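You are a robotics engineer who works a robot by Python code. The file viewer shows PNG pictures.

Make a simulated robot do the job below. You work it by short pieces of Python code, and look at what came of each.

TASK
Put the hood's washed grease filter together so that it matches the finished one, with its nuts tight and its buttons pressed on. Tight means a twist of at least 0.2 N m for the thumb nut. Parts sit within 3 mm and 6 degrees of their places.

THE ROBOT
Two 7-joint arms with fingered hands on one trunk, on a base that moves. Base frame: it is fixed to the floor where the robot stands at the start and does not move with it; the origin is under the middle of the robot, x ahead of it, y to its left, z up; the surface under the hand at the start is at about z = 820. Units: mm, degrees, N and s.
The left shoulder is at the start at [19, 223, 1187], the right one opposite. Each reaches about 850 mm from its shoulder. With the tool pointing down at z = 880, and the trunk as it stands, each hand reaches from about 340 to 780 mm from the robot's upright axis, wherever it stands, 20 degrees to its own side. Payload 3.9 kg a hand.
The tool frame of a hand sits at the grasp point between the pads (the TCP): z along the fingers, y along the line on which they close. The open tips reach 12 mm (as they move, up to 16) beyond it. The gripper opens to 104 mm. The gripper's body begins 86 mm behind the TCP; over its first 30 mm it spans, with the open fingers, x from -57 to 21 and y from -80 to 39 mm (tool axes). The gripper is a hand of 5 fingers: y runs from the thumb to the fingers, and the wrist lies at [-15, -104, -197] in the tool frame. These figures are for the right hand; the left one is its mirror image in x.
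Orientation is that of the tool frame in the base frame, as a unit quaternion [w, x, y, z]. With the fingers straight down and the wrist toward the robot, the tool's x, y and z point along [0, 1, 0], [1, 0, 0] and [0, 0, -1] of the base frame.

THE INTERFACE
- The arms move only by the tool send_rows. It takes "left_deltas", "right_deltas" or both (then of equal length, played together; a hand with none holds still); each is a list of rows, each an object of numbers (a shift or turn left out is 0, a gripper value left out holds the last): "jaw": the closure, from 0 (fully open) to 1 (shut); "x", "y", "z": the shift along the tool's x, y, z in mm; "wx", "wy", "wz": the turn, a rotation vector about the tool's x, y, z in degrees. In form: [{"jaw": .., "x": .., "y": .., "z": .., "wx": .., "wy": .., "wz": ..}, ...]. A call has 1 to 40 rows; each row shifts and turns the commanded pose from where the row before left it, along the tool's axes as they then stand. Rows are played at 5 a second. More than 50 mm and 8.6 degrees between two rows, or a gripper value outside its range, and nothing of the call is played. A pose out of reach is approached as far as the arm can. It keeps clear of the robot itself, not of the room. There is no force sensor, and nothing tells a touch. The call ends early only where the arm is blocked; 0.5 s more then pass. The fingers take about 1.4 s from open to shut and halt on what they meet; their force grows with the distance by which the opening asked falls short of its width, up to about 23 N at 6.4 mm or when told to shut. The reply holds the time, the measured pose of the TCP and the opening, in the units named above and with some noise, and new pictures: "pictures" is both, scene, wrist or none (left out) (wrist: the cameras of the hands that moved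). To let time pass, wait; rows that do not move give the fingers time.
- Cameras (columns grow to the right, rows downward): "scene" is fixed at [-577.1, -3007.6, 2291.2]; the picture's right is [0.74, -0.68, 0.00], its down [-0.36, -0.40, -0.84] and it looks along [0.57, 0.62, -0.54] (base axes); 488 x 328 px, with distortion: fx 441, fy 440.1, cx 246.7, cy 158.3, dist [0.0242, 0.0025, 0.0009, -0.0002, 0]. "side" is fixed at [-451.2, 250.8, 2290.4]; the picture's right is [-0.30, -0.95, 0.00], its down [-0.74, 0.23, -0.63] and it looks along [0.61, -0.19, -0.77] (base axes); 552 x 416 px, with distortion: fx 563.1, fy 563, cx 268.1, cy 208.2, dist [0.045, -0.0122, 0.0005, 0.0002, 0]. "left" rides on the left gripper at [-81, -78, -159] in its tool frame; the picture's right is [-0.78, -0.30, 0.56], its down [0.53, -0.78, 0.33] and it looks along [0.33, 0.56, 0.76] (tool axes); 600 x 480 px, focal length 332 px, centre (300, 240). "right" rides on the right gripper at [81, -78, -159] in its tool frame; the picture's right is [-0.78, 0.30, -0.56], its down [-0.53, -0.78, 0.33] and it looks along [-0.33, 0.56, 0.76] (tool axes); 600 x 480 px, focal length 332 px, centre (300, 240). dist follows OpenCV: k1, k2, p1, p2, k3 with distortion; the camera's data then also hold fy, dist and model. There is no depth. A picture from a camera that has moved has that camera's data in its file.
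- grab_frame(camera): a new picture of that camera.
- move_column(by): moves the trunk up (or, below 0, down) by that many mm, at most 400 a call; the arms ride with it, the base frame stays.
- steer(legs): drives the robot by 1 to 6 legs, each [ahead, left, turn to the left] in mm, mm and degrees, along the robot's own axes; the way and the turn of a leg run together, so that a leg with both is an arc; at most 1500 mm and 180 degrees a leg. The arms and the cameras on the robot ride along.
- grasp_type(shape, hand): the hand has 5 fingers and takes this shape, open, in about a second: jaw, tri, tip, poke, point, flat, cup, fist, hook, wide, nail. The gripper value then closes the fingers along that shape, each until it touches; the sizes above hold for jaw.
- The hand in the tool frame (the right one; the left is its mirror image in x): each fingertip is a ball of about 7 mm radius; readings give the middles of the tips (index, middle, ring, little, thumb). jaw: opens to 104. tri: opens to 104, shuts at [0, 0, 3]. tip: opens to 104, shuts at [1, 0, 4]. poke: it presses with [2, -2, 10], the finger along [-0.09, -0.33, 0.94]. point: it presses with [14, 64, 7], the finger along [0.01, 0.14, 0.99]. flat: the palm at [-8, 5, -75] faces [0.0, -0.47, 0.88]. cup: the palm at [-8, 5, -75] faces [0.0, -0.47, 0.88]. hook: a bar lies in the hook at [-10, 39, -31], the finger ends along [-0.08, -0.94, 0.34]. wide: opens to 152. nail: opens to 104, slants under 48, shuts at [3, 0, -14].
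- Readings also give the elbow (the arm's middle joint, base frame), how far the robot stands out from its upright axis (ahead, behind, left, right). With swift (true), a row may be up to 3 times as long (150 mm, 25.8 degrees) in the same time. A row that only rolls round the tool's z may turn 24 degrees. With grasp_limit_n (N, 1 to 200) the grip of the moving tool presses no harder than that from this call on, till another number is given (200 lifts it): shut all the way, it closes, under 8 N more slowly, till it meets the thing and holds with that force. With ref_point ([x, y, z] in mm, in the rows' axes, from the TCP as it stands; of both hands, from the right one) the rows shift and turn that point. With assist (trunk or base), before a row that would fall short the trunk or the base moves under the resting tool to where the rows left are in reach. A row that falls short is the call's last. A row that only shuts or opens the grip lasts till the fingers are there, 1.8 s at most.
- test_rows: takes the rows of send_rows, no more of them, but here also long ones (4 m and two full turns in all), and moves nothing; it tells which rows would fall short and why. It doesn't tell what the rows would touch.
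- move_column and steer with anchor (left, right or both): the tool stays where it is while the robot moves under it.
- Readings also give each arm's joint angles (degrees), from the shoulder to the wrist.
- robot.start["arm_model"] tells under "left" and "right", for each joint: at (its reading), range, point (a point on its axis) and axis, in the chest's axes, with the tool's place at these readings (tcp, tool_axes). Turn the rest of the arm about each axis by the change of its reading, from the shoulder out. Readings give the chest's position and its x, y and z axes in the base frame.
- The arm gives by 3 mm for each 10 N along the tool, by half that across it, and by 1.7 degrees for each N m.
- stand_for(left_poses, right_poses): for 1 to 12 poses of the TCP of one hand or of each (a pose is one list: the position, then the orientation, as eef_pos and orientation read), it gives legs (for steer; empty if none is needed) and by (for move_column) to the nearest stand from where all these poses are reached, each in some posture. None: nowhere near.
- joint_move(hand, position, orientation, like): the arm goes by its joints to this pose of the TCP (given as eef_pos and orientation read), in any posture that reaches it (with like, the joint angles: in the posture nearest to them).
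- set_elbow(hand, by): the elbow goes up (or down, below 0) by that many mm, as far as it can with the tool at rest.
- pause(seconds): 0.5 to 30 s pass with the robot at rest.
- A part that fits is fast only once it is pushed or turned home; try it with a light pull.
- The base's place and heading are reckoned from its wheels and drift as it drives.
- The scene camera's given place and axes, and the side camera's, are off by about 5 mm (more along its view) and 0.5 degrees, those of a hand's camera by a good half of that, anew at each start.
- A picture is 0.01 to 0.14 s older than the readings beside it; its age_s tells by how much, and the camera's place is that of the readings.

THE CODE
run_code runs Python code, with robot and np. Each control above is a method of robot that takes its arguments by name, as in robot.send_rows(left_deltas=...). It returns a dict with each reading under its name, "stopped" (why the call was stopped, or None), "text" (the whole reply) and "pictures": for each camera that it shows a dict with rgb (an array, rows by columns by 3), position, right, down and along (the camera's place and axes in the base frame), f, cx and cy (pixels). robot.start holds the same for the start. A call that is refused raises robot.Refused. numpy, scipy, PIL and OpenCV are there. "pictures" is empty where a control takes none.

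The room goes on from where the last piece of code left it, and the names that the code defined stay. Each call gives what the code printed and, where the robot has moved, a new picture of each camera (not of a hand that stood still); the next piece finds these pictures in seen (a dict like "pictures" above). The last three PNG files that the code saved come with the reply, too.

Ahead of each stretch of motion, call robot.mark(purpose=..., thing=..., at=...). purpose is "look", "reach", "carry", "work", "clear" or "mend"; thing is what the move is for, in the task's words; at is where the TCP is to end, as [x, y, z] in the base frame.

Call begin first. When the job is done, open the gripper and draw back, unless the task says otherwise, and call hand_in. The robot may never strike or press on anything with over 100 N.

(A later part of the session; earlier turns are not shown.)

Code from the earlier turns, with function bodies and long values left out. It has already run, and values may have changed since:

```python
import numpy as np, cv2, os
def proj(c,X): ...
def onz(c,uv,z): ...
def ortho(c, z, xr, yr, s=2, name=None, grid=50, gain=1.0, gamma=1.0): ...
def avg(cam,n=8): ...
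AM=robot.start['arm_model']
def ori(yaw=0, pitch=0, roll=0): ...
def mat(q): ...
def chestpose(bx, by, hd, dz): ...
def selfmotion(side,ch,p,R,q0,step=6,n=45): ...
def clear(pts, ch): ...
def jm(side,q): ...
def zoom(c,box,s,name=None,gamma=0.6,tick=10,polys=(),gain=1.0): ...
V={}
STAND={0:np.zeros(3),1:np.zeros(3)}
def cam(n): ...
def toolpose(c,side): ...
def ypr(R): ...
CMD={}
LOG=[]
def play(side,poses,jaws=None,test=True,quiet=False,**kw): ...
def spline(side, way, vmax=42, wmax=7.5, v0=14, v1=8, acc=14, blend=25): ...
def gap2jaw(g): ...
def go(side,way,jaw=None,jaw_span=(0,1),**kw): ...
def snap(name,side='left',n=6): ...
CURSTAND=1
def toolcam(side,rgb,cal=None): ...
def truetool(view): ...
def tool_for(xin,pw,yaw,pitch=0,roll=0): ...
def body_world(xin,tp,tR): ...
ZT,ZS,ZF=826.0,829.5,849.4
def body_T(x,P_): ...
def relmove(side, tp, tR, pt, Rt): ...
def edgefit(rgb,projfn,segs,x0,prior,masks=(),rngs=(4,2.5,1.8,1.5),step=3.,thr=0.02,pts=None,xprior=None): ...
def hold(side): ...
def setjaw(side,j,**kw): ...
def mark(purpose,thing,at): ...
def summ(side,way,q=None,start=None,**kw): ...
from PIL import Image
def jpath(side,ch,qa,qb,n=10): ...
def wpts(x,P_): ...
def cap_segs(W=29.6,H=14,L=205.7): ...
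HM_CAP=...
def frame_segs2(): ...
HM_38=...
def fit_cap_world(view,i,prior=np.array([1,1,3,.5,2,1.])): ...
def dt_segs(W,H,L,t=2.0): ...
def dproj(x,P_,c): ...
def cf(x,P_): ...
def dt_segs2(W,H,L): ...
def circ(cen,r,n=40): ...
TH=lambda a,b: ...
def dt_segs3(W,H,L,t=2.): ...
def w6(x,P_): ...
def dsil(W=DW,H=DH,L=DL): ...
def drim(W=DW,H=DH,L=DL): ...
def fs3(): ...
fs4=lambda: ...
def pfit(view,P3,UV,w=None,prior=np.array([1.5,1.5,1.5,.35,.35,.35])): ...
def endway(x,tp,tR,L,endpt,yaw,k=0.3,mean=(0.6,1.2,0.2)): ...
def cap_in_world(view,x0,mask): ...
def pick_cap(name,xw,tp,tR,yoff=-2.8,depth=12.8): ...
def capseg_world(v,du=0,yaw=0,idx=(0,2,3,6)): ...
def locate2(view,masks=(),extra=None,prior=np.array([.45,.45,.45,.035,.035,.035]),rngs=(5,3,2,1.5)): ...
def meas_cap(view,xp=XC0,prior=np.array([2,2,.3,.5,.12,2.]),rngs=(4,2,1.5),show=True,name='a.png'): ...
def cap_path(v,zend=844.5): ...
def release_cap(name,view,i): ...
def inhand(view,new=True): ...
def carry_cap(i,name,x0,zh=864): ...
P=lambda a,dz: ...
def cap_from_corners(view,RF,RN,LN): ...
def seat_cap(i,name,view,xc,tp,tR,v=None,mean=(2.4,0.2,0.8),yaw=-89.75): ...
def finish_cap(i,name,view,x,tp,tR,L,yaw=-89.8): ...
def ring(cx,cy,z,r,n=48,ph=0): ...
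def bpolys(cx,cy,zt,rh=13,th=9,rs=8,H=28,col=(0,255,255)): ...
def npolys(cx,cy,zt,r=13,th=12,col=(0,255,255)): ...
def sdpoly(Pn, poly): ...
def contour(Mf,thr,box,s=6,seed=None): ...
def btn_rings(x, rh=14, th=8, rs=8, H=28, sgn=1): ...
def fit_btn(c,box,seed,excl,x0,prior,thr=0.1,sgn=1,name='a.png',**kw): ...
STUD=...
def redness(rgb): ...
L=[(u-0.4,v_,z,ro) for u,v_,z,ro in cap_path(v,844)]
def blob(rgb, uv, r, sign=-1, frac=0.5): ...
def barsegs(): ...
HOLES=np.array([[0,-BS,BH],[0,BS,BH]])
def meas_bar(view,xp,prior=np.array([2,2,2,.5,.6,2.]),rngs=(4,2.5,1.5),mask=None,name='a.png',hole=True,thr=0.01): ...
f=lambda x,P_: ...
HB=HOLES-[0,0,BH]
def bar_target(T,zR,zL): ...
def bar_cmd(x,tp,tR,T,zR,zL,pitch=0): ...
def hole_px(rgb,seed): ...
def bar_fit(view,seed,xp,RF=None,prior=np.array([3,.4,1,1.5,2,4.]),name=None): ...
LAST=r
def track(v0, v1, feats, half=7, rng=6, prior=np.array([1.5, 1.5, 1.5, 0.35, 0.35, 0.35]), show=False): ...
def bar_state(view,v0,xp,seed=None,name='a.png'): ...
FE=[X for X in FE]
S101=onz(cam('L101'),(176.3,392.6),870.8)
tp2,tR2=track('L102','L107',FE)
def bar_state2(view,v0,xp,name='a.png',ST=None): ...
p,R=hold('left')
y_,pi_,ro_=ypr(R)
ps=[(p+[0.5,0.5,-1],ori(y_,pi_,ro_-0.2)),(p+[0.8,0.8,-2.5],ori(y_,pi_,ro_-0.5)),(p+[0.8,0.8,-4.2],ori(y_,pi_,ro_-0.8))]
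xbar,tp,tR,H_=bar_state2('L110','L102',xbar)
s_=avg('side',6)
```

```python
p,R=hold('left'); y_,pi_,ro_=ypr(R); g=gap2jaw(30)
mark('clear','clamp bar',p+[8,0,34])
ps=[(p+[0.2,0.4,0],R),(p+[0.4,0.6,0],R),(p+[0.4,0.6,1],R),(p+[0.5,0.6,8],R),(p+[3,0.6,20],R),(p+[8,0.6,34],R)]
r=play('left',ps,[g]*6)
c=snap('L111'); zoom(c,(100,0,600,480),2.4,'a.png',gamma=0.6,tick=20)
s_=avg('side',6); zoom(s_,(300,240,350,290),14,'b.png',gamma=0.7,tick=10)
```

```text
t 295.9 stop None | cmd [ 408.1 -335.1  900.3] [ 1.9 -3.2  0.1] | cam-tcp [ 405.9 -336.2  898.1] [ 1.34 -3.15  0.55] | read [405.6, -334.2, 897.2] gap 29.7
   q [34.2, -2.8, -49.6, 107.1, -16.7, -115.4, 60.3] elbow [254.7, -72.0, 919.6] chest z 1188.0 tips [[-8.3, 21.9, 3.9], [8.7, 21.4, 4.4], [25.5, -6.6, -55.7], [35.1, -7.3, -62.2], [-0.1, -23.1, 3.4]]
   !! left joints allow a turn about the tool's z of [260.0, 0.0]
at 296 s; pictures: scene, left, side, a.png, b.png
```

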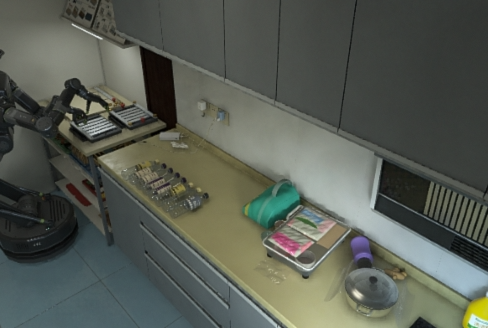

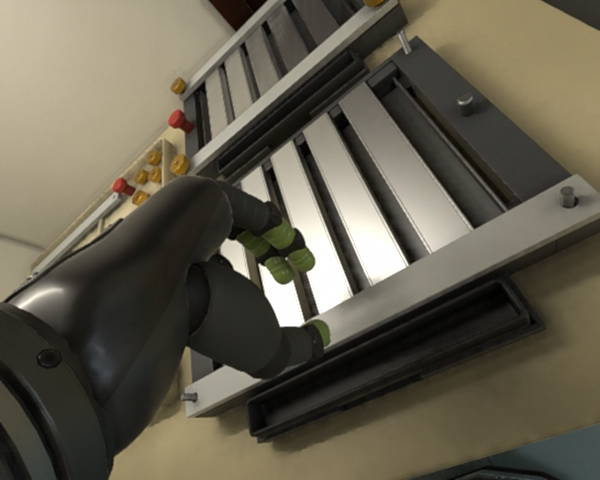

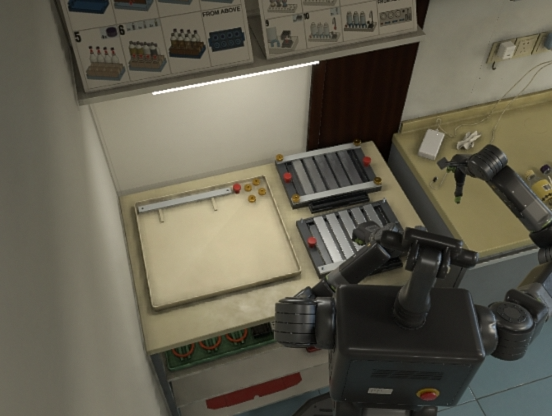

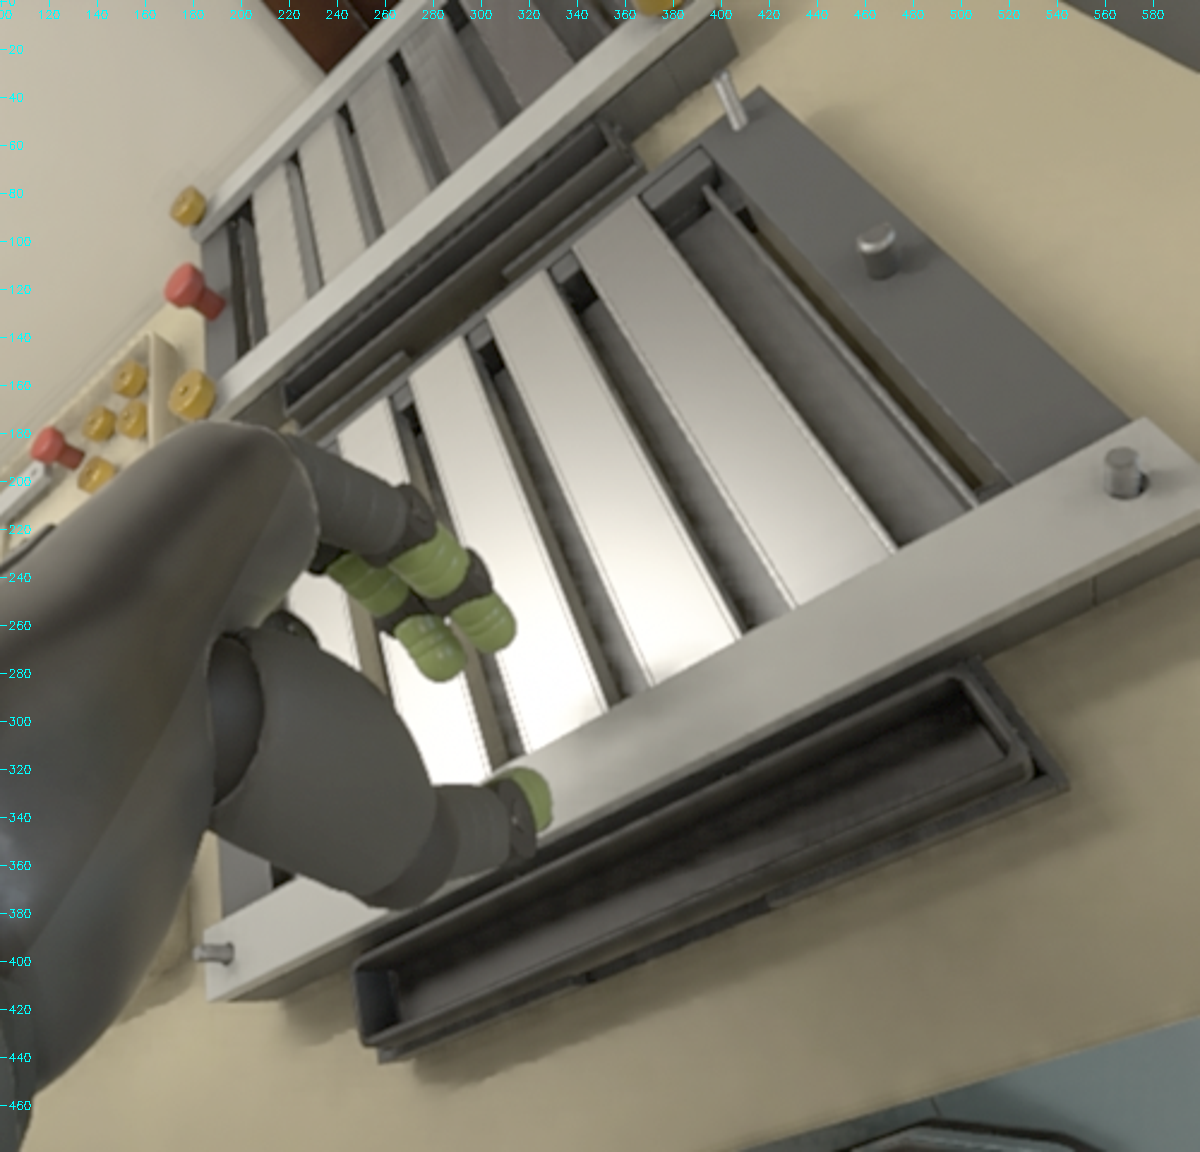

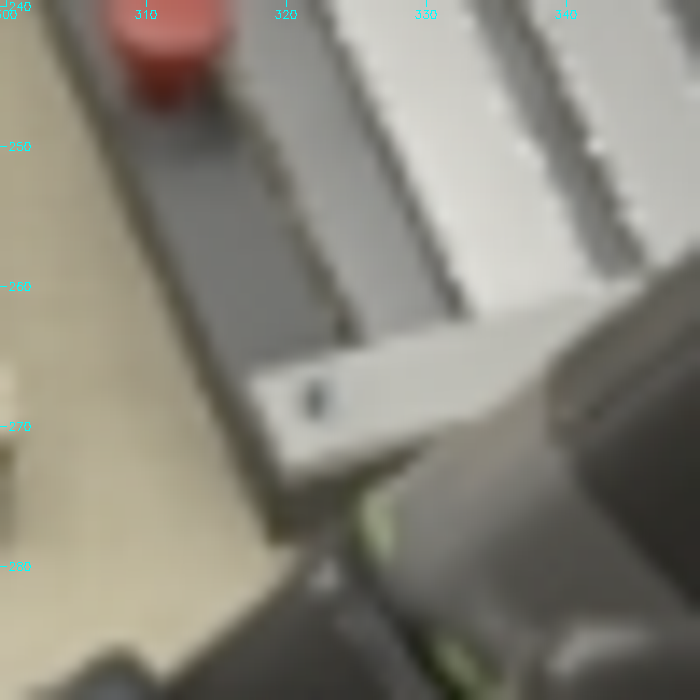

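```python
print(AM['left']['range'])
print({k:v for k,v in LAST.items() if k not in('pictures','text') and not k.startswith('left_') and not k.startswith('right_')})
def feas(side,ch,p,R,seeds,margin=4):
    best=[]
    for q0 in seeds:
        for q,pts in selfmotion(side,ch,p,R,q0,step=12,n=16):
            if jm(side,q)>=margin:
                cl=clear(pts,ch)
                if cl[0]>5 and cl[1]>15 and cl[2]>5: best.append((q,pts,min(jm(side,q),25)))
        if best: break
    return best
def yawrange(ch,p,side='left',ys=range(60,-281,-20)):
    out=''; q=np.array([35,30,-30,100,30,-80,15.])
    for y in ys:
        b=feas(side,ch,np.r_[p[:2],872],ori(y,-2),[q,np.array([35,30,-30,100,30,-80,15.]),np.array([50,40,-20,80,90,-40,-40.])])
        if b: q=max(b,key=lambda t:t[2])[0]
        out+='#' if b else '.'
    return out
import time; t0=time.time()
print('     ',''.join('|' if y%100==0 else ' ' for y in range(60,-281,-20)))
for st_ in [(-3,-189,-19.7,0),(-3,-189,-19.7,-70),(15,-280,-28,0),(15,-400,-20,0)]:
    ch=chestpose(*st_); print(st_,'shoulder',(ch[0]+ch[1]@np.array([37.7,223,0])).round())
    for k in STUD: print('  ',k,yawrange(ch,STUD[k]))
print(time.time()-t0)
```

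```text
[[-66.0, 170.0], [-23.0, 147.0], [-147.0, 147.0], [2.0, 144.0], [-164.0, 164.0], [-115.0, 115.0], [-172.0, 172.0]]
{'stopped': None, 't': 295.9, "left joints allow a turn about the tool's z of": [260.0, 0.0], 'trunk travel left (down, up)': [-302.0, 89.0], 'robot x, y, heading': [-3.1, -189.3, -19.7], 'stands out': [616.0, 366.0, 284.0, 522.0], 'chest position': [-23.6, -180.1, 1188.0], 'chest axes': [[0.9406, -0.3381, -0.0316], [0.3383, 0.941, 0.0016], [0.0292, -0.0122, 0.9995]]}
         |    |    |    
(-3, -189, -19.7, 0) shoulder [  90.   14. 1186.]
   FL ###########.....##
   FR ....###...........
   NL .################.
   NR ...########.......
(-3, -189, -19.7, -70) shoulder [ 115.    5. 1116.]
   FL ############....##
   FR ...#####..........
   NL .##...###########.
   NR ..##########......
(15, -280, -28, 0) shoulder [ 136.  -93. 1186.]
   FL ##############..##
   FR ##########........
   NL .#.....###########
   NR ##################
(15, -400, -20, 0) shoulder [ 109. -198. 1186.]
   FL #############.####
   FR ###########......#
   NL #....###########..
   NR .################.
22.349124908447266
at 296 s; pictures: none, as the robot has not moved
```

```python
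print('     ',''.join('|' if y%100==0 else ' ' for y in range(60,-281,-20)))
for st_ in [(15,-255,-30,0),(5,-255,-35,0),(15,-275,-35,0)]:
    ch=chestpose(*st_); print(st_,'shoulder',(ch[0]+ch[1]@np.array([37.7,223,0])).round())
    for k in STUD: print('  ',k,yawrange(ch,STUD[k]))
    for nm,p_,R_ in (('bar',[809,154,840],ori(-1,-2.3)),('n4',[819,-99,841],ori(-30,-2)),('b2',[802,-26,853],ori(-30,0))):
        b=feas('left',ch,np.array(p_,float),R_,[np.array([50,43,-15,46,40,-56,-1.])]); 
        print('  ',nm,len(b),(max(b,key=lambda t:t[2])[0].round() if b else None))
s_=avg('scene',6); zoom(s_,(0,150,140,280),7,'a.png',gamma=0.6,tick=20)
s_=avg('side',6); zoom(s_,(130,280,552,416),3,'b.png',gamma=0.5,tick=50)
```

```text
|    |    |    
(15, -255, -30, 0) shoulder [ 143.  -72. 1186.]
   FL ##############..##
   FR .#########........
   NL .......###########
   NR ################..
   bar 31 [ 79.  42. 124.  25. -76. -43. -57.]
   n4 31 [  85.   49. -121.   38.  137.  -29.  -30.]
   b2 31 [  87.   58. -119.   42.  137.  -33.  -36.]
(5, -255, -35, 0) shoulder [ 148.  -84. 1186.]
   FL ##############.###
   FR ##########........
   NL .......###########
   NR .###############..
   bar 31 [ 77.  48. 124.  25. -73. -44. -58.]
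   n4 31 [  85.   57. -119.   41.  135.  -29.  -30.]
   b2 32 [  86.   65. -117.   44.  135.  -34.  -36.]
(15, -275, -35, 0) shoulder [ 158. -104. 1186.]
   FL ##################
   FR ###########.......
   NL .......###########
   NR .################.
   bar 31 [ 74.  48. 117.  25. -63. -48. -59.]
   n4 32 [  85.   61. -118.   46.  132.  -28.  -29.]
   b2 32 [  86.   69. -115.   47.  133.  -34.  -36.]
at 296 s; pictures: a.png, b.png
```

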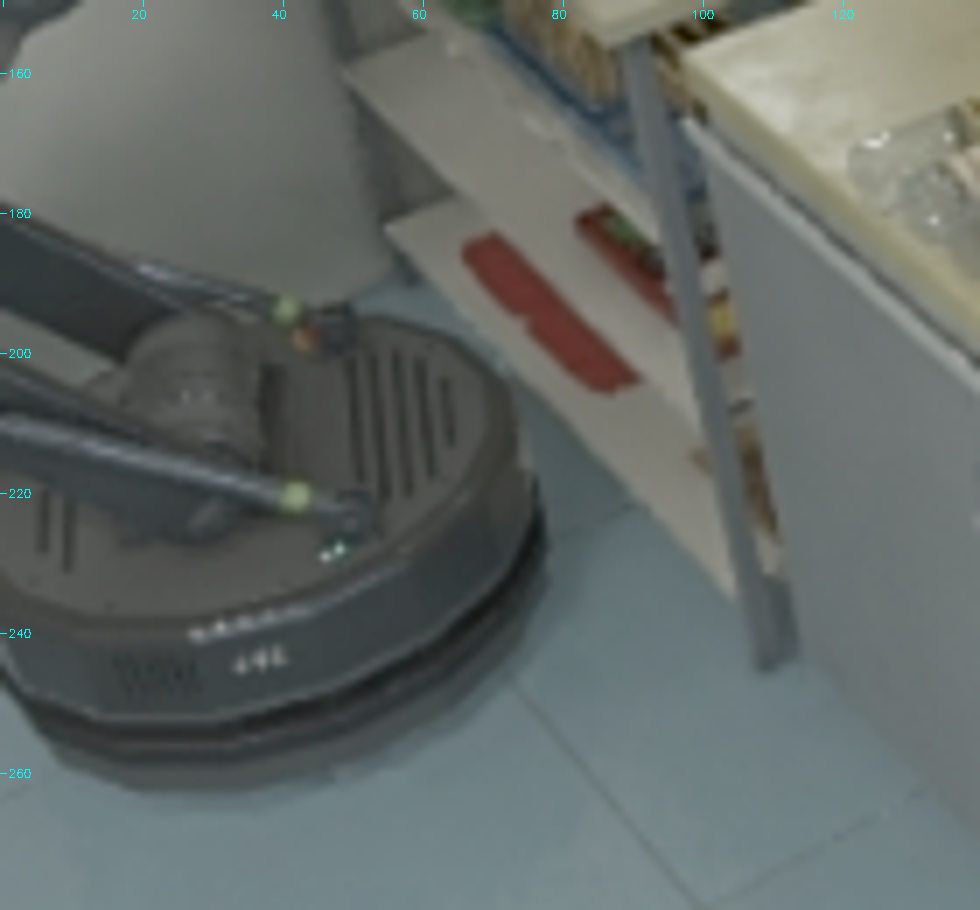

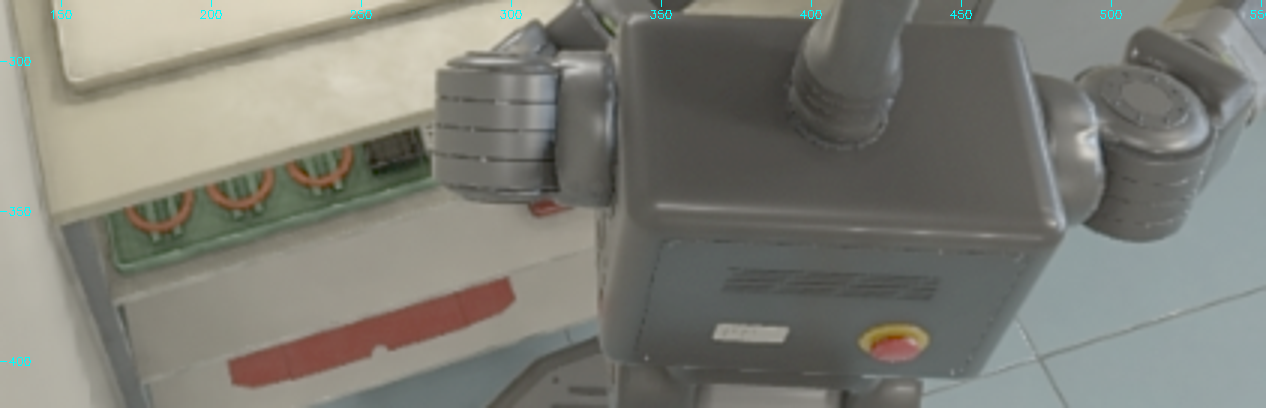

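```python
print(STAND,CURSTAND)
p,R=hold('left'); Rt=ori(-1,-2.3); pt=np.array([772,152,885.])
way=[(p+[30,30,12],R),(pt+[-25,-30,15],Rt),(pt,Rt)]
summ('left',way)
mark('reach','clamp bar',[809,154,841])
r=go('left',way,jaw=gap2jaw(34),jaw_span=(0.3,0.5),v0=12,acc=10,v1=8,vmax=42,blend=20)
snap('L112',n=4)
r=robot.steer(legs=[[38,-54,-13.3]],anchor='left'); print(r['text'][:1500]); LAST=r
```

```text
{0: array([-1.51581549,  0.33800033,  0.16880965]), 1: array([0., 0., 0.])} 1
rows 18 max y 156.0 end [ 360.  140. 1051.] clear wall,table,chest [141.  12.   9.] jm 0.0 err 0.0 [ 55.  40.  -9.  42.  34. -59.  -5.]
t 300.5 stop None | cmd [772. 152. 885.] [-1.  -2.3 -0. ] | cam-tcp [774.3 148.7 885.9] [-1.55 -2.18  0.24] | read [774.8, 150.1, 885.1] gap 33.3
   q [54.5, 39.5, -8.4, 43.0, 33.6, -59.8, -5.7] elbow [361.5, 137.9, 1050.1] chest z 1187.8 tips [[-9.1, 23.7, 3.7], [8.6, 23.4, 3.9], [25.5, -6.6, -55.7], [35.1, -7.3, -62.2], [-0.1, -24.8, 2.9]]
   !! left joints allow a turn about the tool's z of [20.0, -60.0]
t: 303.3
left_eef_pos: [775.9, 147.0, 883.9]
left_orientation: [0.015, 0.717, 0.697, 0.015]
left_finger_gap: 33.3
left_shape: tri
left_fingertips: [[-9.1, 23.7, 3.7], [8.6, 23.4, 3.9], [25.5, -6.6, -55.7], [35.1, -7.3, -62.2], [-0.1, -24.8, 2.9]]
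left_joint angles: [22.8, 60.5, 13.1, 53.3, 50.7, -59.7, -7.4]
left_elbow: [364.3, 125.3, 1046.6]
right_eef_pos: [331.9, -736.3, 1078.8]
right_orientation: [-0.001, 0.88, 0.474, 0.0]
right_finger_gap: 103.7
right_shape: jaw
right_fingertips: [[5.0, 57.6, 3.2], [-11.5, 58.8, 4.2], [-27.8, 58.2, -0.1], [-43.2, 57.3, -18.5], [0.2, -59.0, 2.3]]
right_joint angles: [74.9, 44.3, -49.9, 102.5, -125.2, 94.3, -136.5]
right_elbow: [-19.8, -762.3, 1130.4]
trunk travel left (down, up): [-302.0, 89.0]
robot x, y, heading: [3.4, -247.7, -33.2]
stands out: [616.0, 366.0, 818.0, 519.0]
chest position: [-10.3, -239.0, 1186.6]
chest axes: [[0.8355, -0.5487, -0.0311], [0.5489, 0.8359, -0.0015], [0.0268, -0.0159, 0.9995]]
at 303 s; pictures: scene, right, left, side
```

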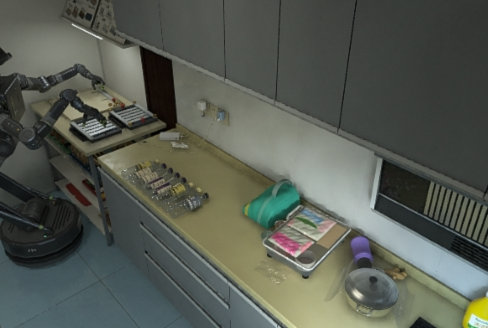

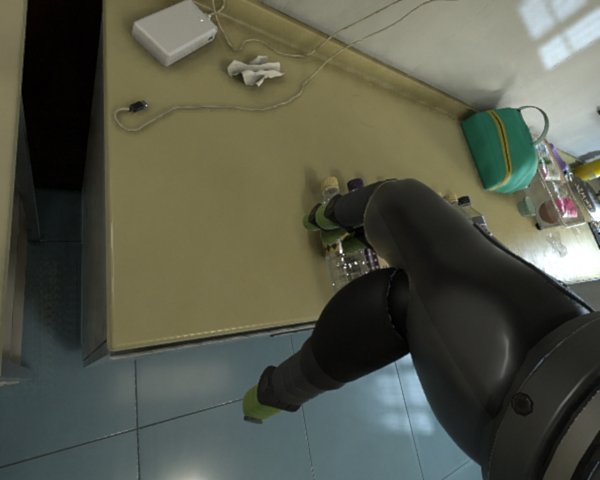

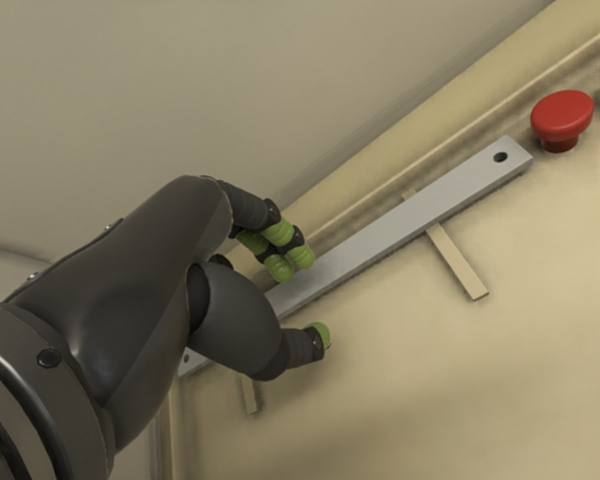

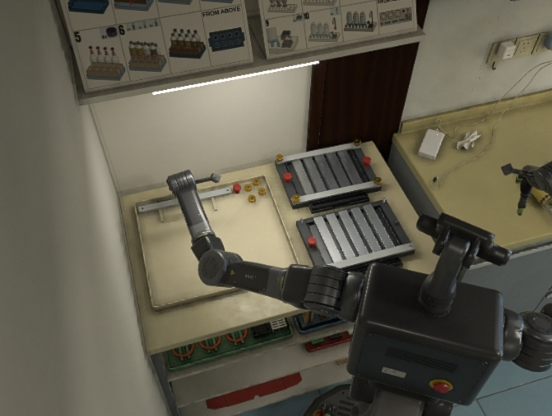

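```python
c=snap('L113'); pc,Rc=toolpose(V['L113'],'left'); pr,Rr=np.array(LAST['left_eef_pos']),mat(LAST['left_orientation'])
print(pc.round(1),ypr(Rc).round(2),pr,ypr(Rr).round(2))
CMD['left']=((pc+pr)/2,Rc); CMD['right']=(np.array(LAST['right_eef_pos']),mat(LAST['right_orientation']))
sg=barsegs(); res={}
for v in ('L112','L113'):
    tc=toolcam('left',V[v]['rgb']); f=lambda x,P_:proj(tc,body_T(x,P_))
    a,_=blob(tc['rgb'],(500,157),11,frac=0.4); b,_=blob(tc['rgb'],(186,358),6,frac=0.4) if v=='L113' else (None,None)
    try:
        if b is None: b,_=blob(tc['rgb'],(186,358),6,frac=0.4)
        x,info=edgefit(tc['rgb'],f,[sg[0],sg[1],sg[3]],np.array([2.5,35,47,2.3,0,0]),np.array([9,9,5,.4,.4,2.]),[HM_38],step=3,rngs=(2.5,1.5),pts=(HOLES,[a,b]),thr=0.01)
        tp,tR=truetool(v); print(v,a.round(1),b.round(1),x.round(2),info,[w.round(2) for w in body_world(x,tp,tR)]); res[v]=x
    except Exception as e: print(v,e)
xf=res['L113']; c=cam('L113')
zoom(tc,(150,80,600,430),2.7,'a.png',gamma=0.9,tick=20,polys=[(body_T(xf,s_),(255,0,0)) for s_ in sg])
ortho(c,847,(780,860),(40,200),s=7,name='b.png',grid=10,gamma=0.9)
```

```text
[775.1 146.8 884.7] [-1.56 -2.21 -0.01] [775.9 147.  883.9] [-1.62 -2.43  0.03]
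L112 [499.4 155.5] [186.6 359.2] [ 8.77 31.98 48.38  2.26 -0.08 -0.56] [(55, -0.05), (76, -0.01), (0, None), [-0.2, -1.1, -0.4, -3.3]] [array([808.29, 156.72, 838.81]), array([-0.98,  0.08,  0.15])]
L113 [500.1 156.7] [185.9 358. ] [ 9.25 30.35 48.56  2.28  0.07 -0.65] [(60, -0.02), (76, 0.03), (6, -0.0), [-0.2, 0.1, -0.0, 0.0]] [array([807.5 , 155.15, 837.35]), array([-0.91,  0.07,  0.06])]
at 303 s; pictures: a.png, b.png
```

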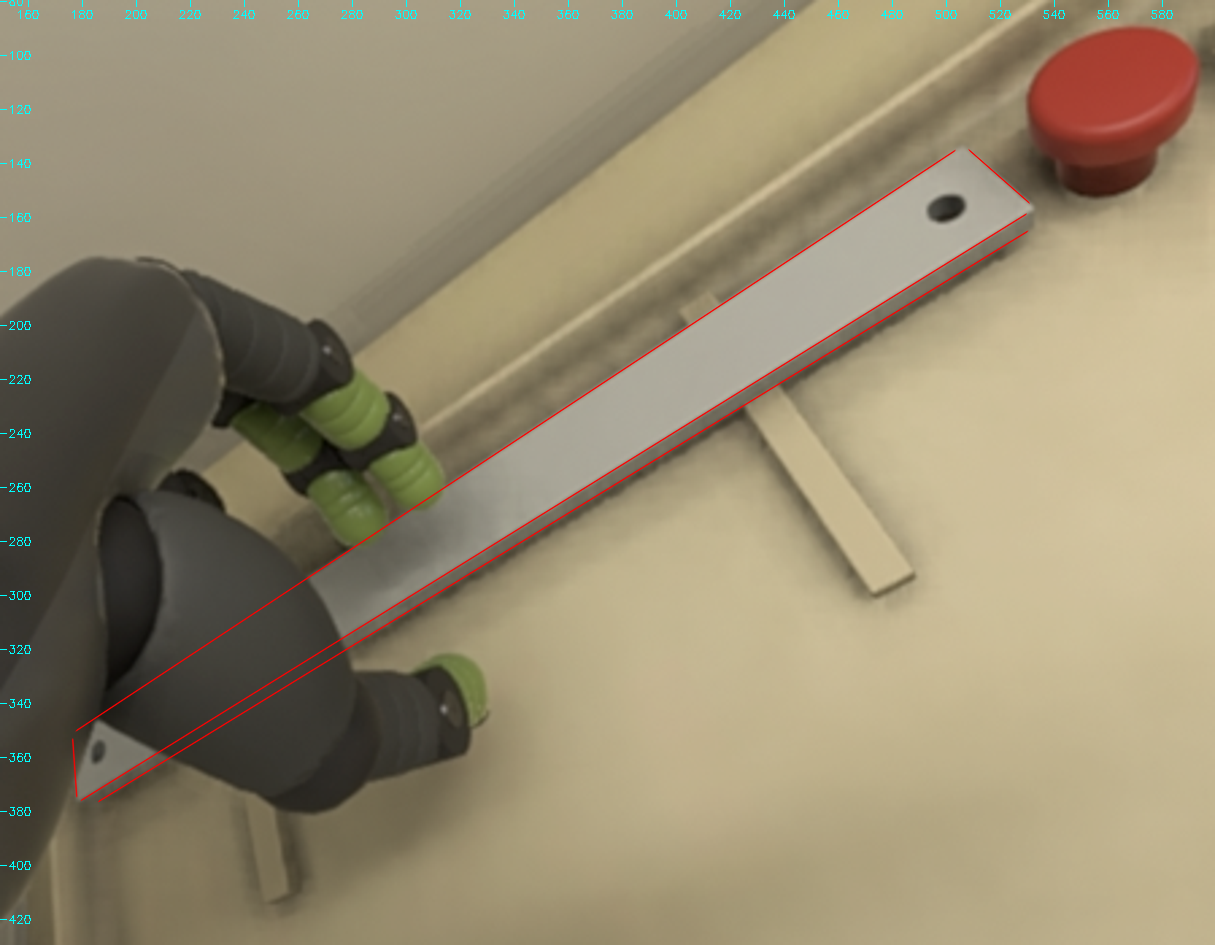

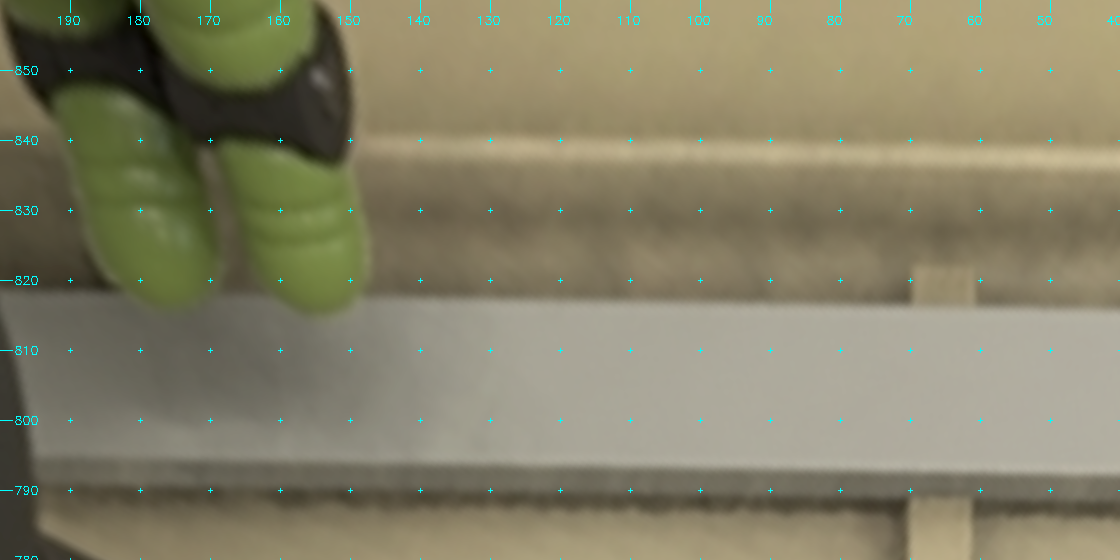

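```python
tp,tR=truetool('L113'); pw,a=body_world(xf,tp,tR)
pt_,Rt_=tool_for(np.array([2.0,3.2,4.0,2.3,0,0]),pw,a[0],0,0)
pt,Rt=relmove('left',tp,tR,pt_,Rt_); print(pt.round(1),ypr(Rt).round(2))
mark('reach','clamp bar',pt)
way=[(pt+[2.5,0,24],Rt),(pt+[2.5,0,6],Rt),(pt,Rt)]
ps=spline('left',way,v0=7,acc=4,v1=2.5,vmax=14,blend=[8,2]); print([p_.round(1).tolist() for p_,_ in ps])
r=play('left',ps[:-3],[gap2jaw(29)]*(len(ps)-3),quiet=True)
snap('L114',n=3); tc=toolcam('left',V['L114']['rgb']); 
xe=np.r_[(pw-(pt_+ps[-4][0]-pt))@Rt_,2.3,0,0]; print('expected',xe.round(1))
x,info=edgefit(tc['rgb'],lambda x,P_:proj(tc,body_T(x,P_)),[sg[0],sg[1],sg[3]],xe,np.array([3,3,2,.3,.3,1.]),[HM_38],step=3,rngs=(5,3,2,1.5),thr=0.01); print(x.round(2),info)
d=x[:3]-xe[:3]; assert np.abs(d).max()<3.5, d
dw=Rt@d; ps2=[(p_+dw*k,R_) for (p_,R_),k in zip(ps[-3:],(0.7,1,1))]; print(dw.round(1))
r=play('left',ps2,quiet=True)
setjaw('left',1.0,grasp_limit_n=200)
c=snap('L115'); tc=toolcam('left',V['L115']['rgb'])
zoom(c,(150,80,600,430),2.7,'a.png',gamma=0.9,tick=20); zoom(c,(240,220,360,360),7,'b.png',gamma=0.8,tick=10)
```

```text
[804.5 153.3 840.8] [-0.91 -2.3   0.  ]
[[780.9, 148.0, 880.9], [789.5, 149.7, 875.7], [800.3, 152.0, 868.9], [807.0, 153.3, 858.4], [807.0, 153.3, 848.7], [805.4, 153.3, 843.0], [804.5, 153.3, 840.8]]
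expected [ 2.   0.1 21.5  2.3  0.   0. ]
[ 2.69 -0.2  21.39  2.3   0.1  -0.13] [(68, -0.01), (80, 0.0), (6, 0.02)]
[-0.3  0.7  0.1]
t 307.1 stop None | cmd [804.3 154.  840.9] [-0.9 -2.3  0. ] | cam-tcp [805.7 154.1 843.7] [-1.14 -2.64  0.05] | read [805.7, 153.8, 843.9] gap 19.7
   q [41.4, 56.2, 5.2, 30.2, 48.6, -50.8, -20.8] elbow [402.7, 81.8, 1060.6] chest z 1187.1 tips [[-7.9, 16.3, 4.0], [8.7, 17.3, 3.5], [24.8, -6.9, -60.0], [35.9, -8.2, -65.7], [1.1, -14.4, 1.8]]
   !! left joints allow a turn about the tool's z of [10.0, -60.0]
at 307 s; pictures: scene, left, side, a.png, b.png
```

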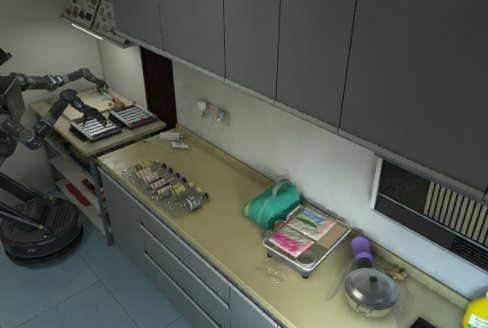

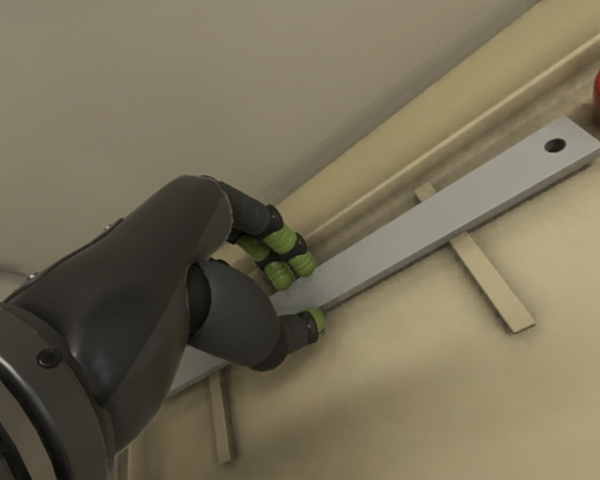

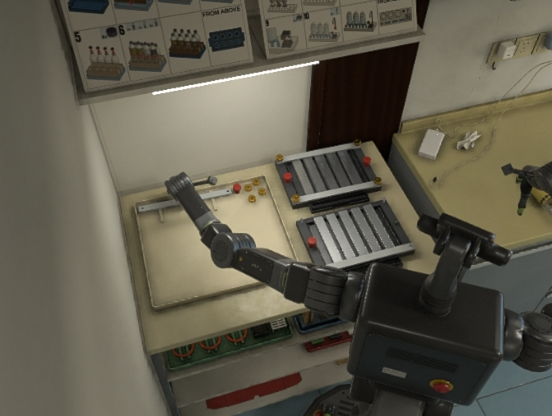

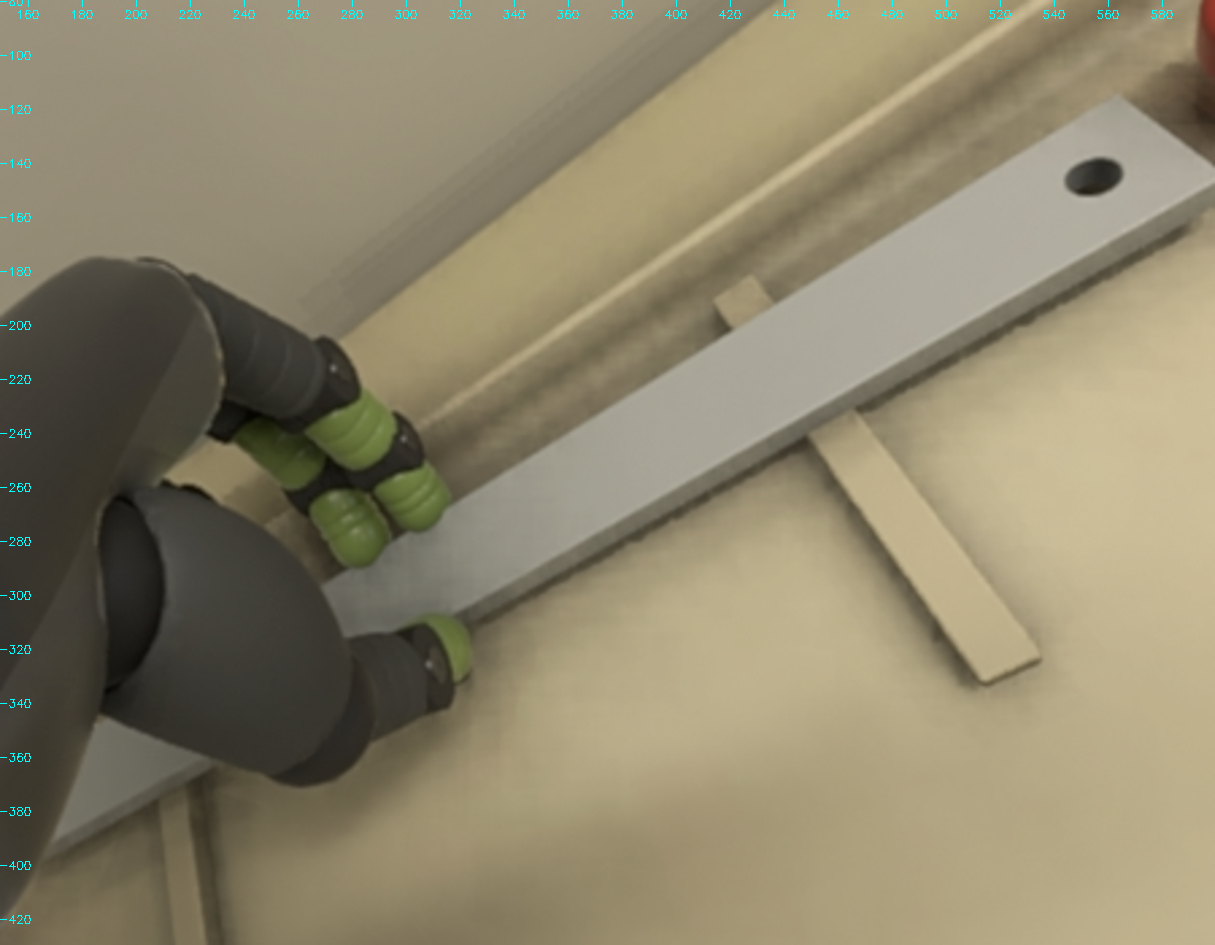

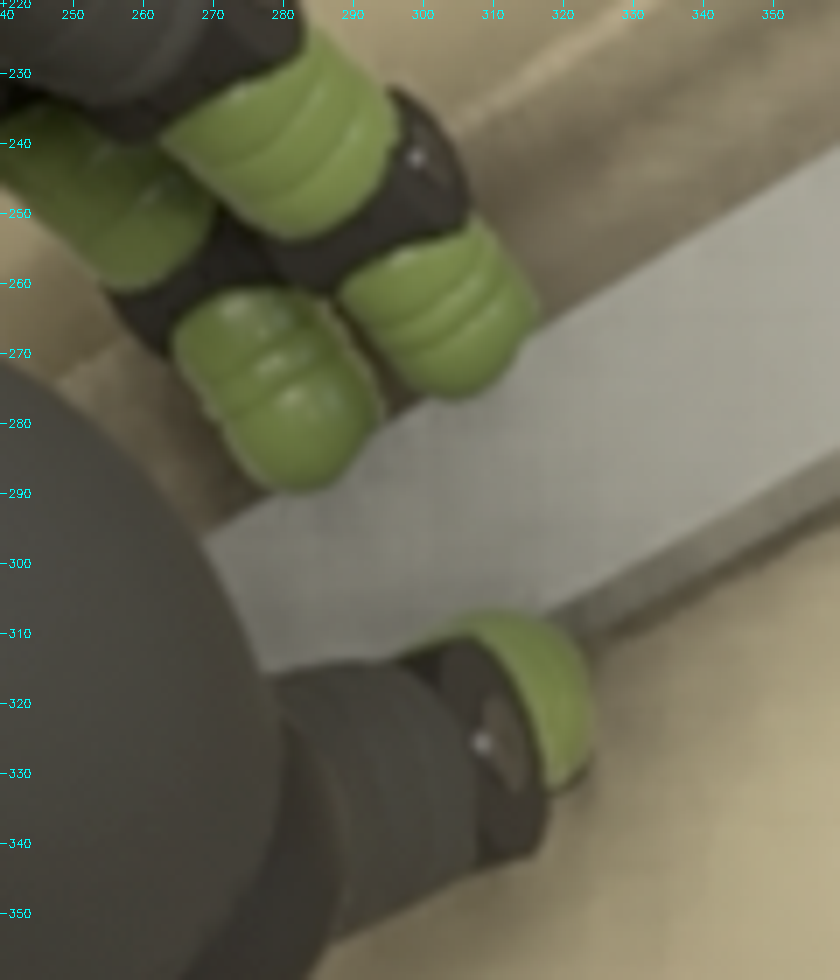

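```python
xbar=bar_fit('L115',(553,144),np.array([2,0.5,6.5,2.4,0,0]),RF=(563.7,114.8),prior=np.array([3,3,2,.3,.3,3.]),name='a.png')
tp,tR=truetool('L115'); print(body_world(xbar,tp,tR))
print(LOG[-2][1]['left_eef_pos'],LOG[-2][4][0], LAST['left_eef_pos'])
ortho(cam('L115'),847,(770,860),(40,200),s=7,name='b.png',grid=10,gamma=0.9)
```

```text
hole [554.8 145.1] bar [0.74 0.99 8.09 2.5  0.17 0.69] [(60, -0.01), (80, -0.02), (7, 0.01), [0.0, 0.1, -0.4, -0.8]]
(array([807.10211217, 154.85482613, 835.67052905]), array([-1.81887653, -0.13805059,  0.22939891]))
[774.8, 150.1, 885.1] [772. 152. 885.] [805.7, 153.8, 843.9]
at 307 s; pictures: a.png, b.png
```

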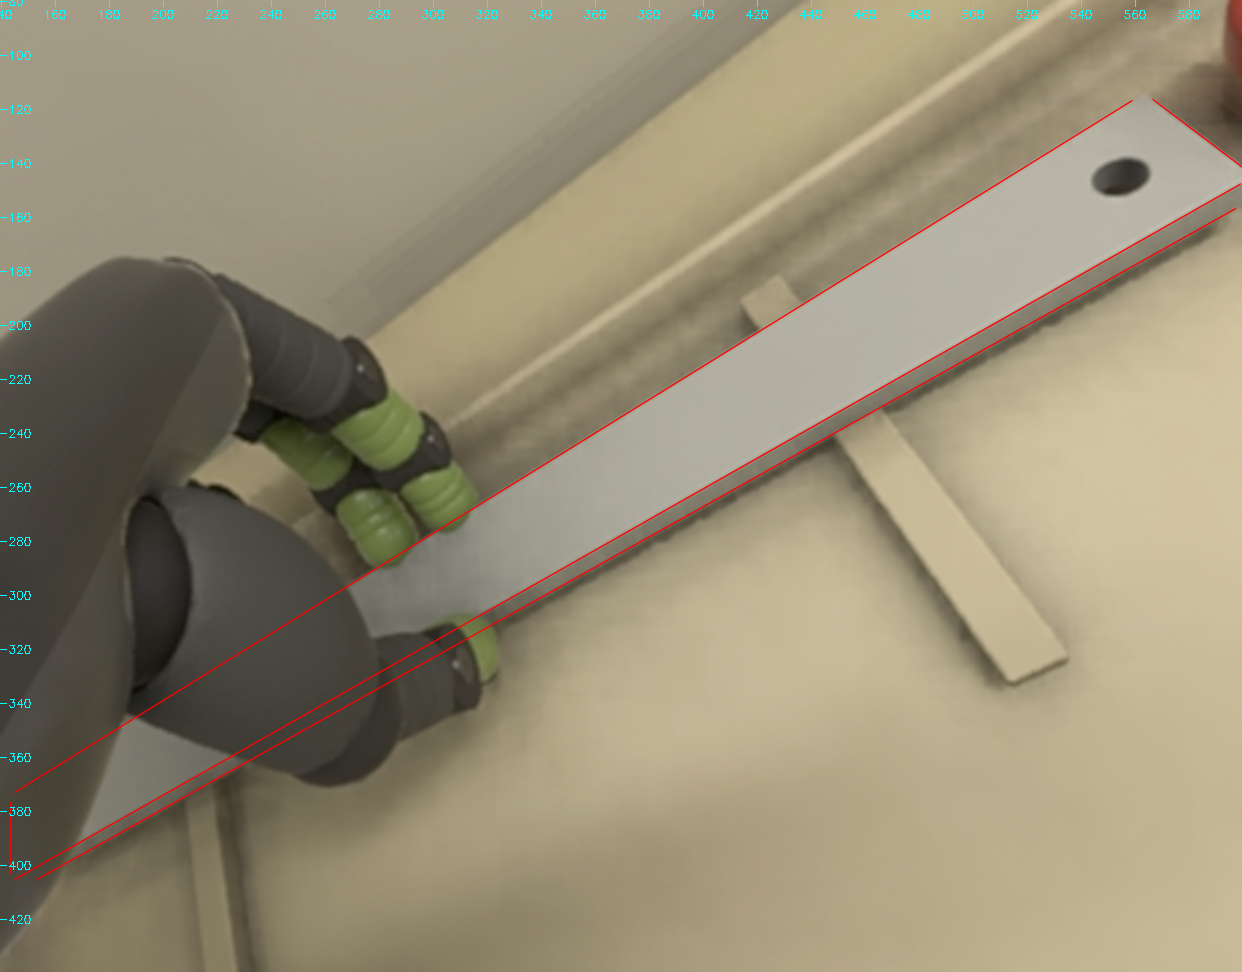

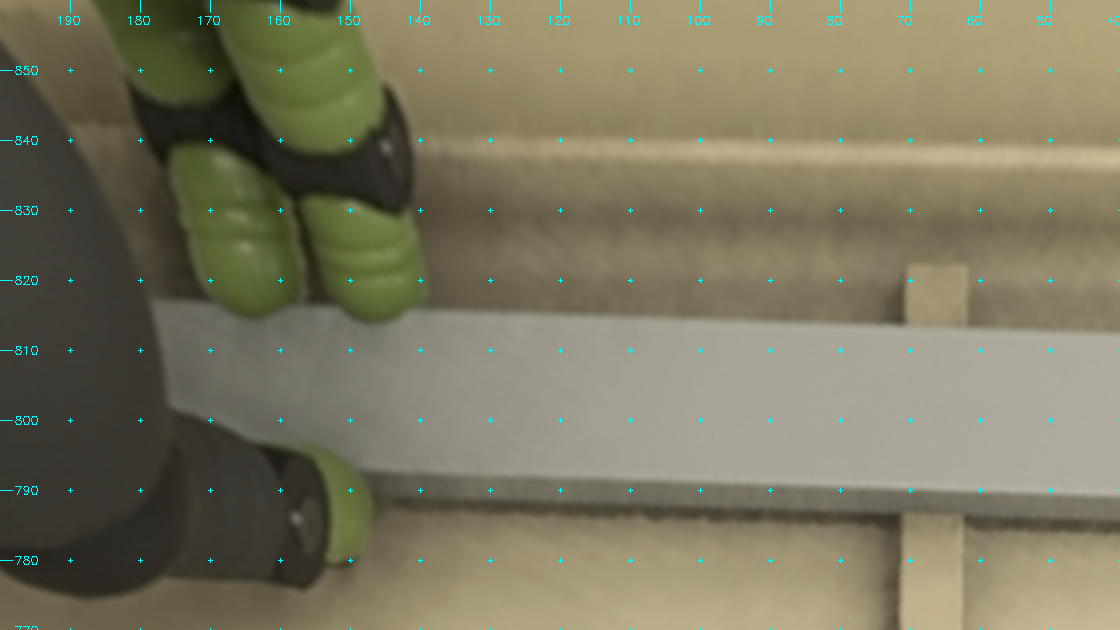

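```python
p,R=hold('left'); mark('mend','clamp bar',p+[-4,0,-0.5]); g=gap2jaw(27)
ps=[(p+[-2,0,1.5],R),(p+[-4.5,0,2],R),(p+[-4.5,0,2],R),(p+[-4,0,1],R),(p+[-3.5,-0.5,0],R),(p+[-3.5,-0.7,-0.6],R)]
r=play('left',ps,[None,None,g,g,g,g]); snap('L116',n=3)
x=bar_fit('L116',(556,141),np.array([1.5,0,4.5,2.4,0,0.5]),prior=np.array([3,3,2,.3,.3,3.]),name='a.png')
```

```text
t 309.0 stop None | cmd [800.8 153.3 840.3] [-0.9 -2.3  0. ] | cam-tcp [801.6 152.9 843.3] [-1.06 -2.35 -0.16] | read [801.8, 154.0, 843.4] gap 26.9
   q [39.0, 56.5, 5.9, 32.5, 48.9, -51.5, -19.4] elbow [398.4, 86.5, 1056.4] chest z 1187.2 tips [[-7.4, 21.1, 3.5], [9.7, 20.7, 2.4], [24.2, -6.3, -63.1], [36.1, -7.1, -68.8], [0.7, -19.6, 3.0]]
   !! left joints allow a turn about the tool's z of [10.0, -70.0]
hole [556.9 144.3] bar [ 0.75 -0.24  6.38  2.42  0.11  0.63] [(61, 0.01), (80, -0.02), (6, 0.03), [-0.2, 0.2]]
at 309 s; pictures: scene, left, side, a.png
```

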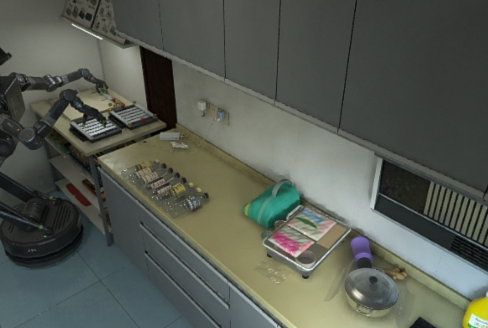

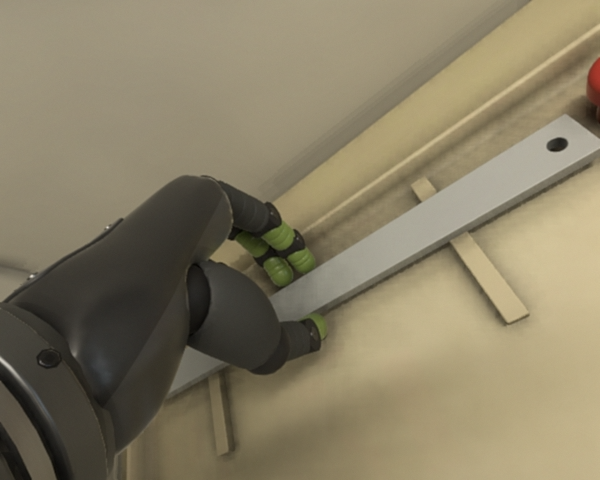

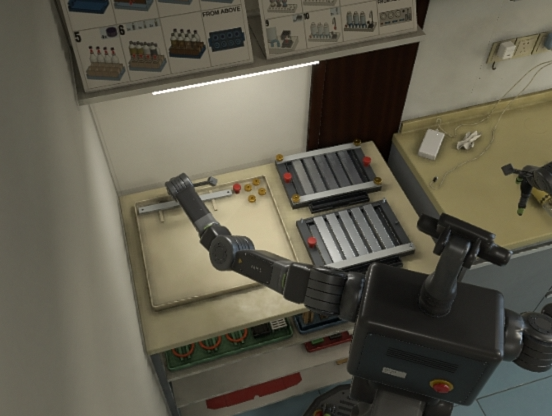

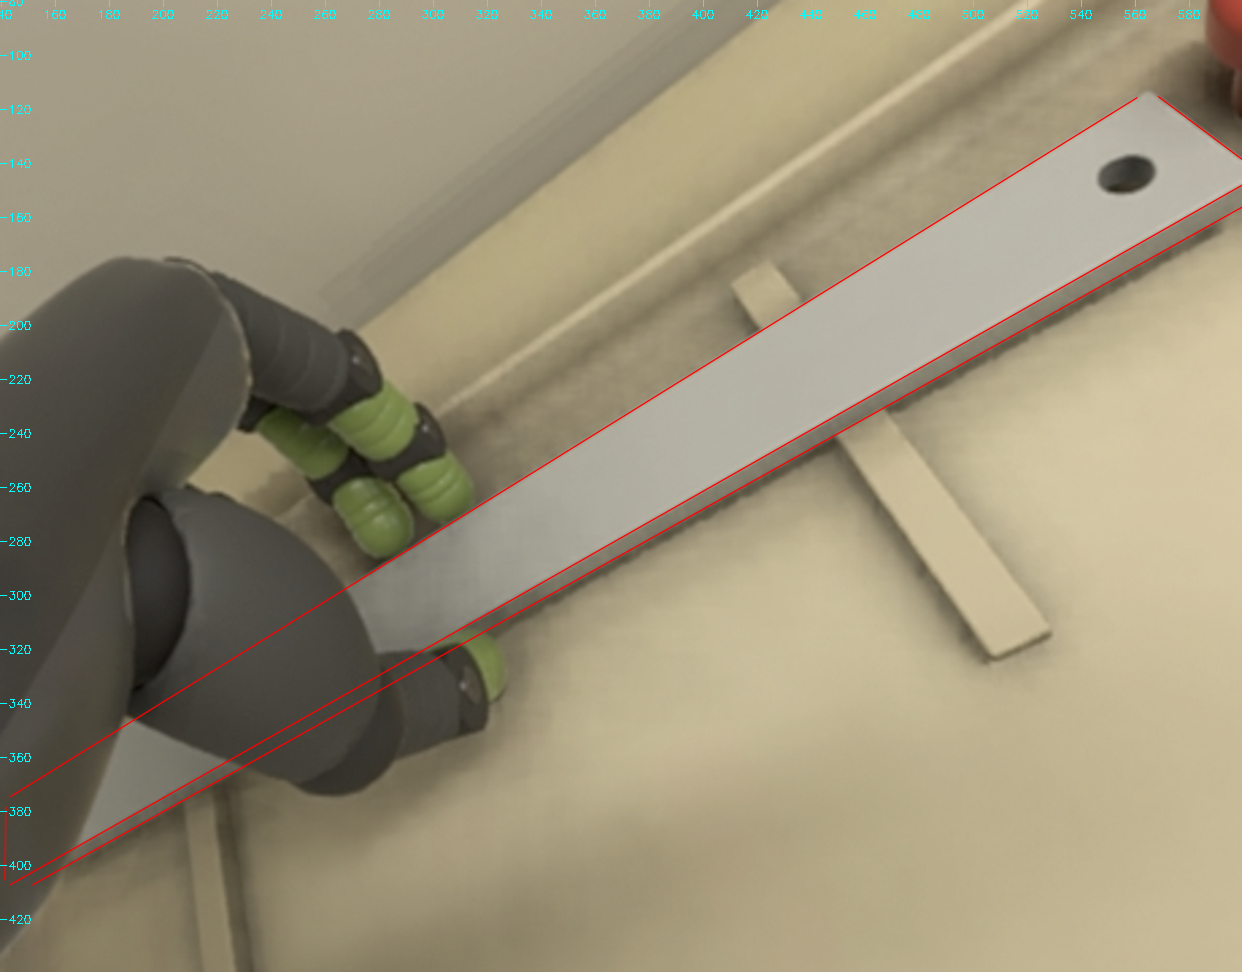

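```python
for v in ('L113','L114','L115','L116'):
    pc,Rc=toolpose(V[v],'left'); rd=V[v]['rd']; print(v,pc.round(1),rd['left_eef_pos'],rd['left_joint angles'],rd['chest position'],rd['left_fingertips'][:2],rd['left_fingertips'][4])
c=cam('L113'); FT=[onz(c,u,z) for u,z in [((487,293),837),((474,300),837),((414,189),837),((402,196),837),((247,414),837),((257,411),837),((560,150),830),((535,128),850)]]
for v in ('L114','L115','L116'):
    ims=zoom(cam(v),(380,150,560,350),3,None,gamma=0.8,tick=20,polys=[(np.array([FT[2],FT[0],FT[1],FT[3]]),(255,0,0))])
    if v=='L114': L=[]
    L.append(ims)
Image.fromarray(np.hstack(L)).save('a.png')
zoom(cam('L116'),(220,190,360,360),6,'b.png',gamma=0.8,tick=10)
s_=avg('scene',6); zoom(s_,(60,55,130,115),12,'c.png',gamma=0.7,tick=10)
```

```text
L113 [775.1 146.8 884.7] [775.9, 147.0, 883.9] [22.8, 60.5, 13.1, 53.3, 50.7, -59.7, -7.4] [-10.3, -239.0, 1186.6] [[-9.1, 23.7, 3.7], [8.6, 23.4, 3.9]] [-0.1, -24.8, 2.9]
L114 [807.1 152.3 858.8] [806.6, 151.6, 858.0] [42.3, 57.0, 4.5, 31.7, 47.9, -53.2, -19.3] [-9.9, -239.3, 1186.6] [[-9.2, 22.2, 3.7], [8.9, 21.7, 3.9]] [0.0, -23.5, 2.3]
L115 [805.7 154.1 843.7] [805.7, 153.8, 843.9] [41.4, 56.2, 5.2, 30.2, 48.6, -50.8, -20.8] [-9.8, -237.9, 1187.1] [[-7.9, 16.3, 4.0], [8.7, 17.3, 3.5]] [1.1, -14.4, 1.8]
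L116 [801.6 152.9 843.3] [801.8, 154.0, 843.4] [39.0, 56.5, 5.9, 32.5, 48.9, -51.5, -19.4] [-10.1, -237.8, 1187.2] [[-7.4, 21.1, 3.5], [9.7, 20.7, 2.4]] [0.7, -19.6, 3.0]
at 309 s; pictures: a.png, b.png, c.png
```

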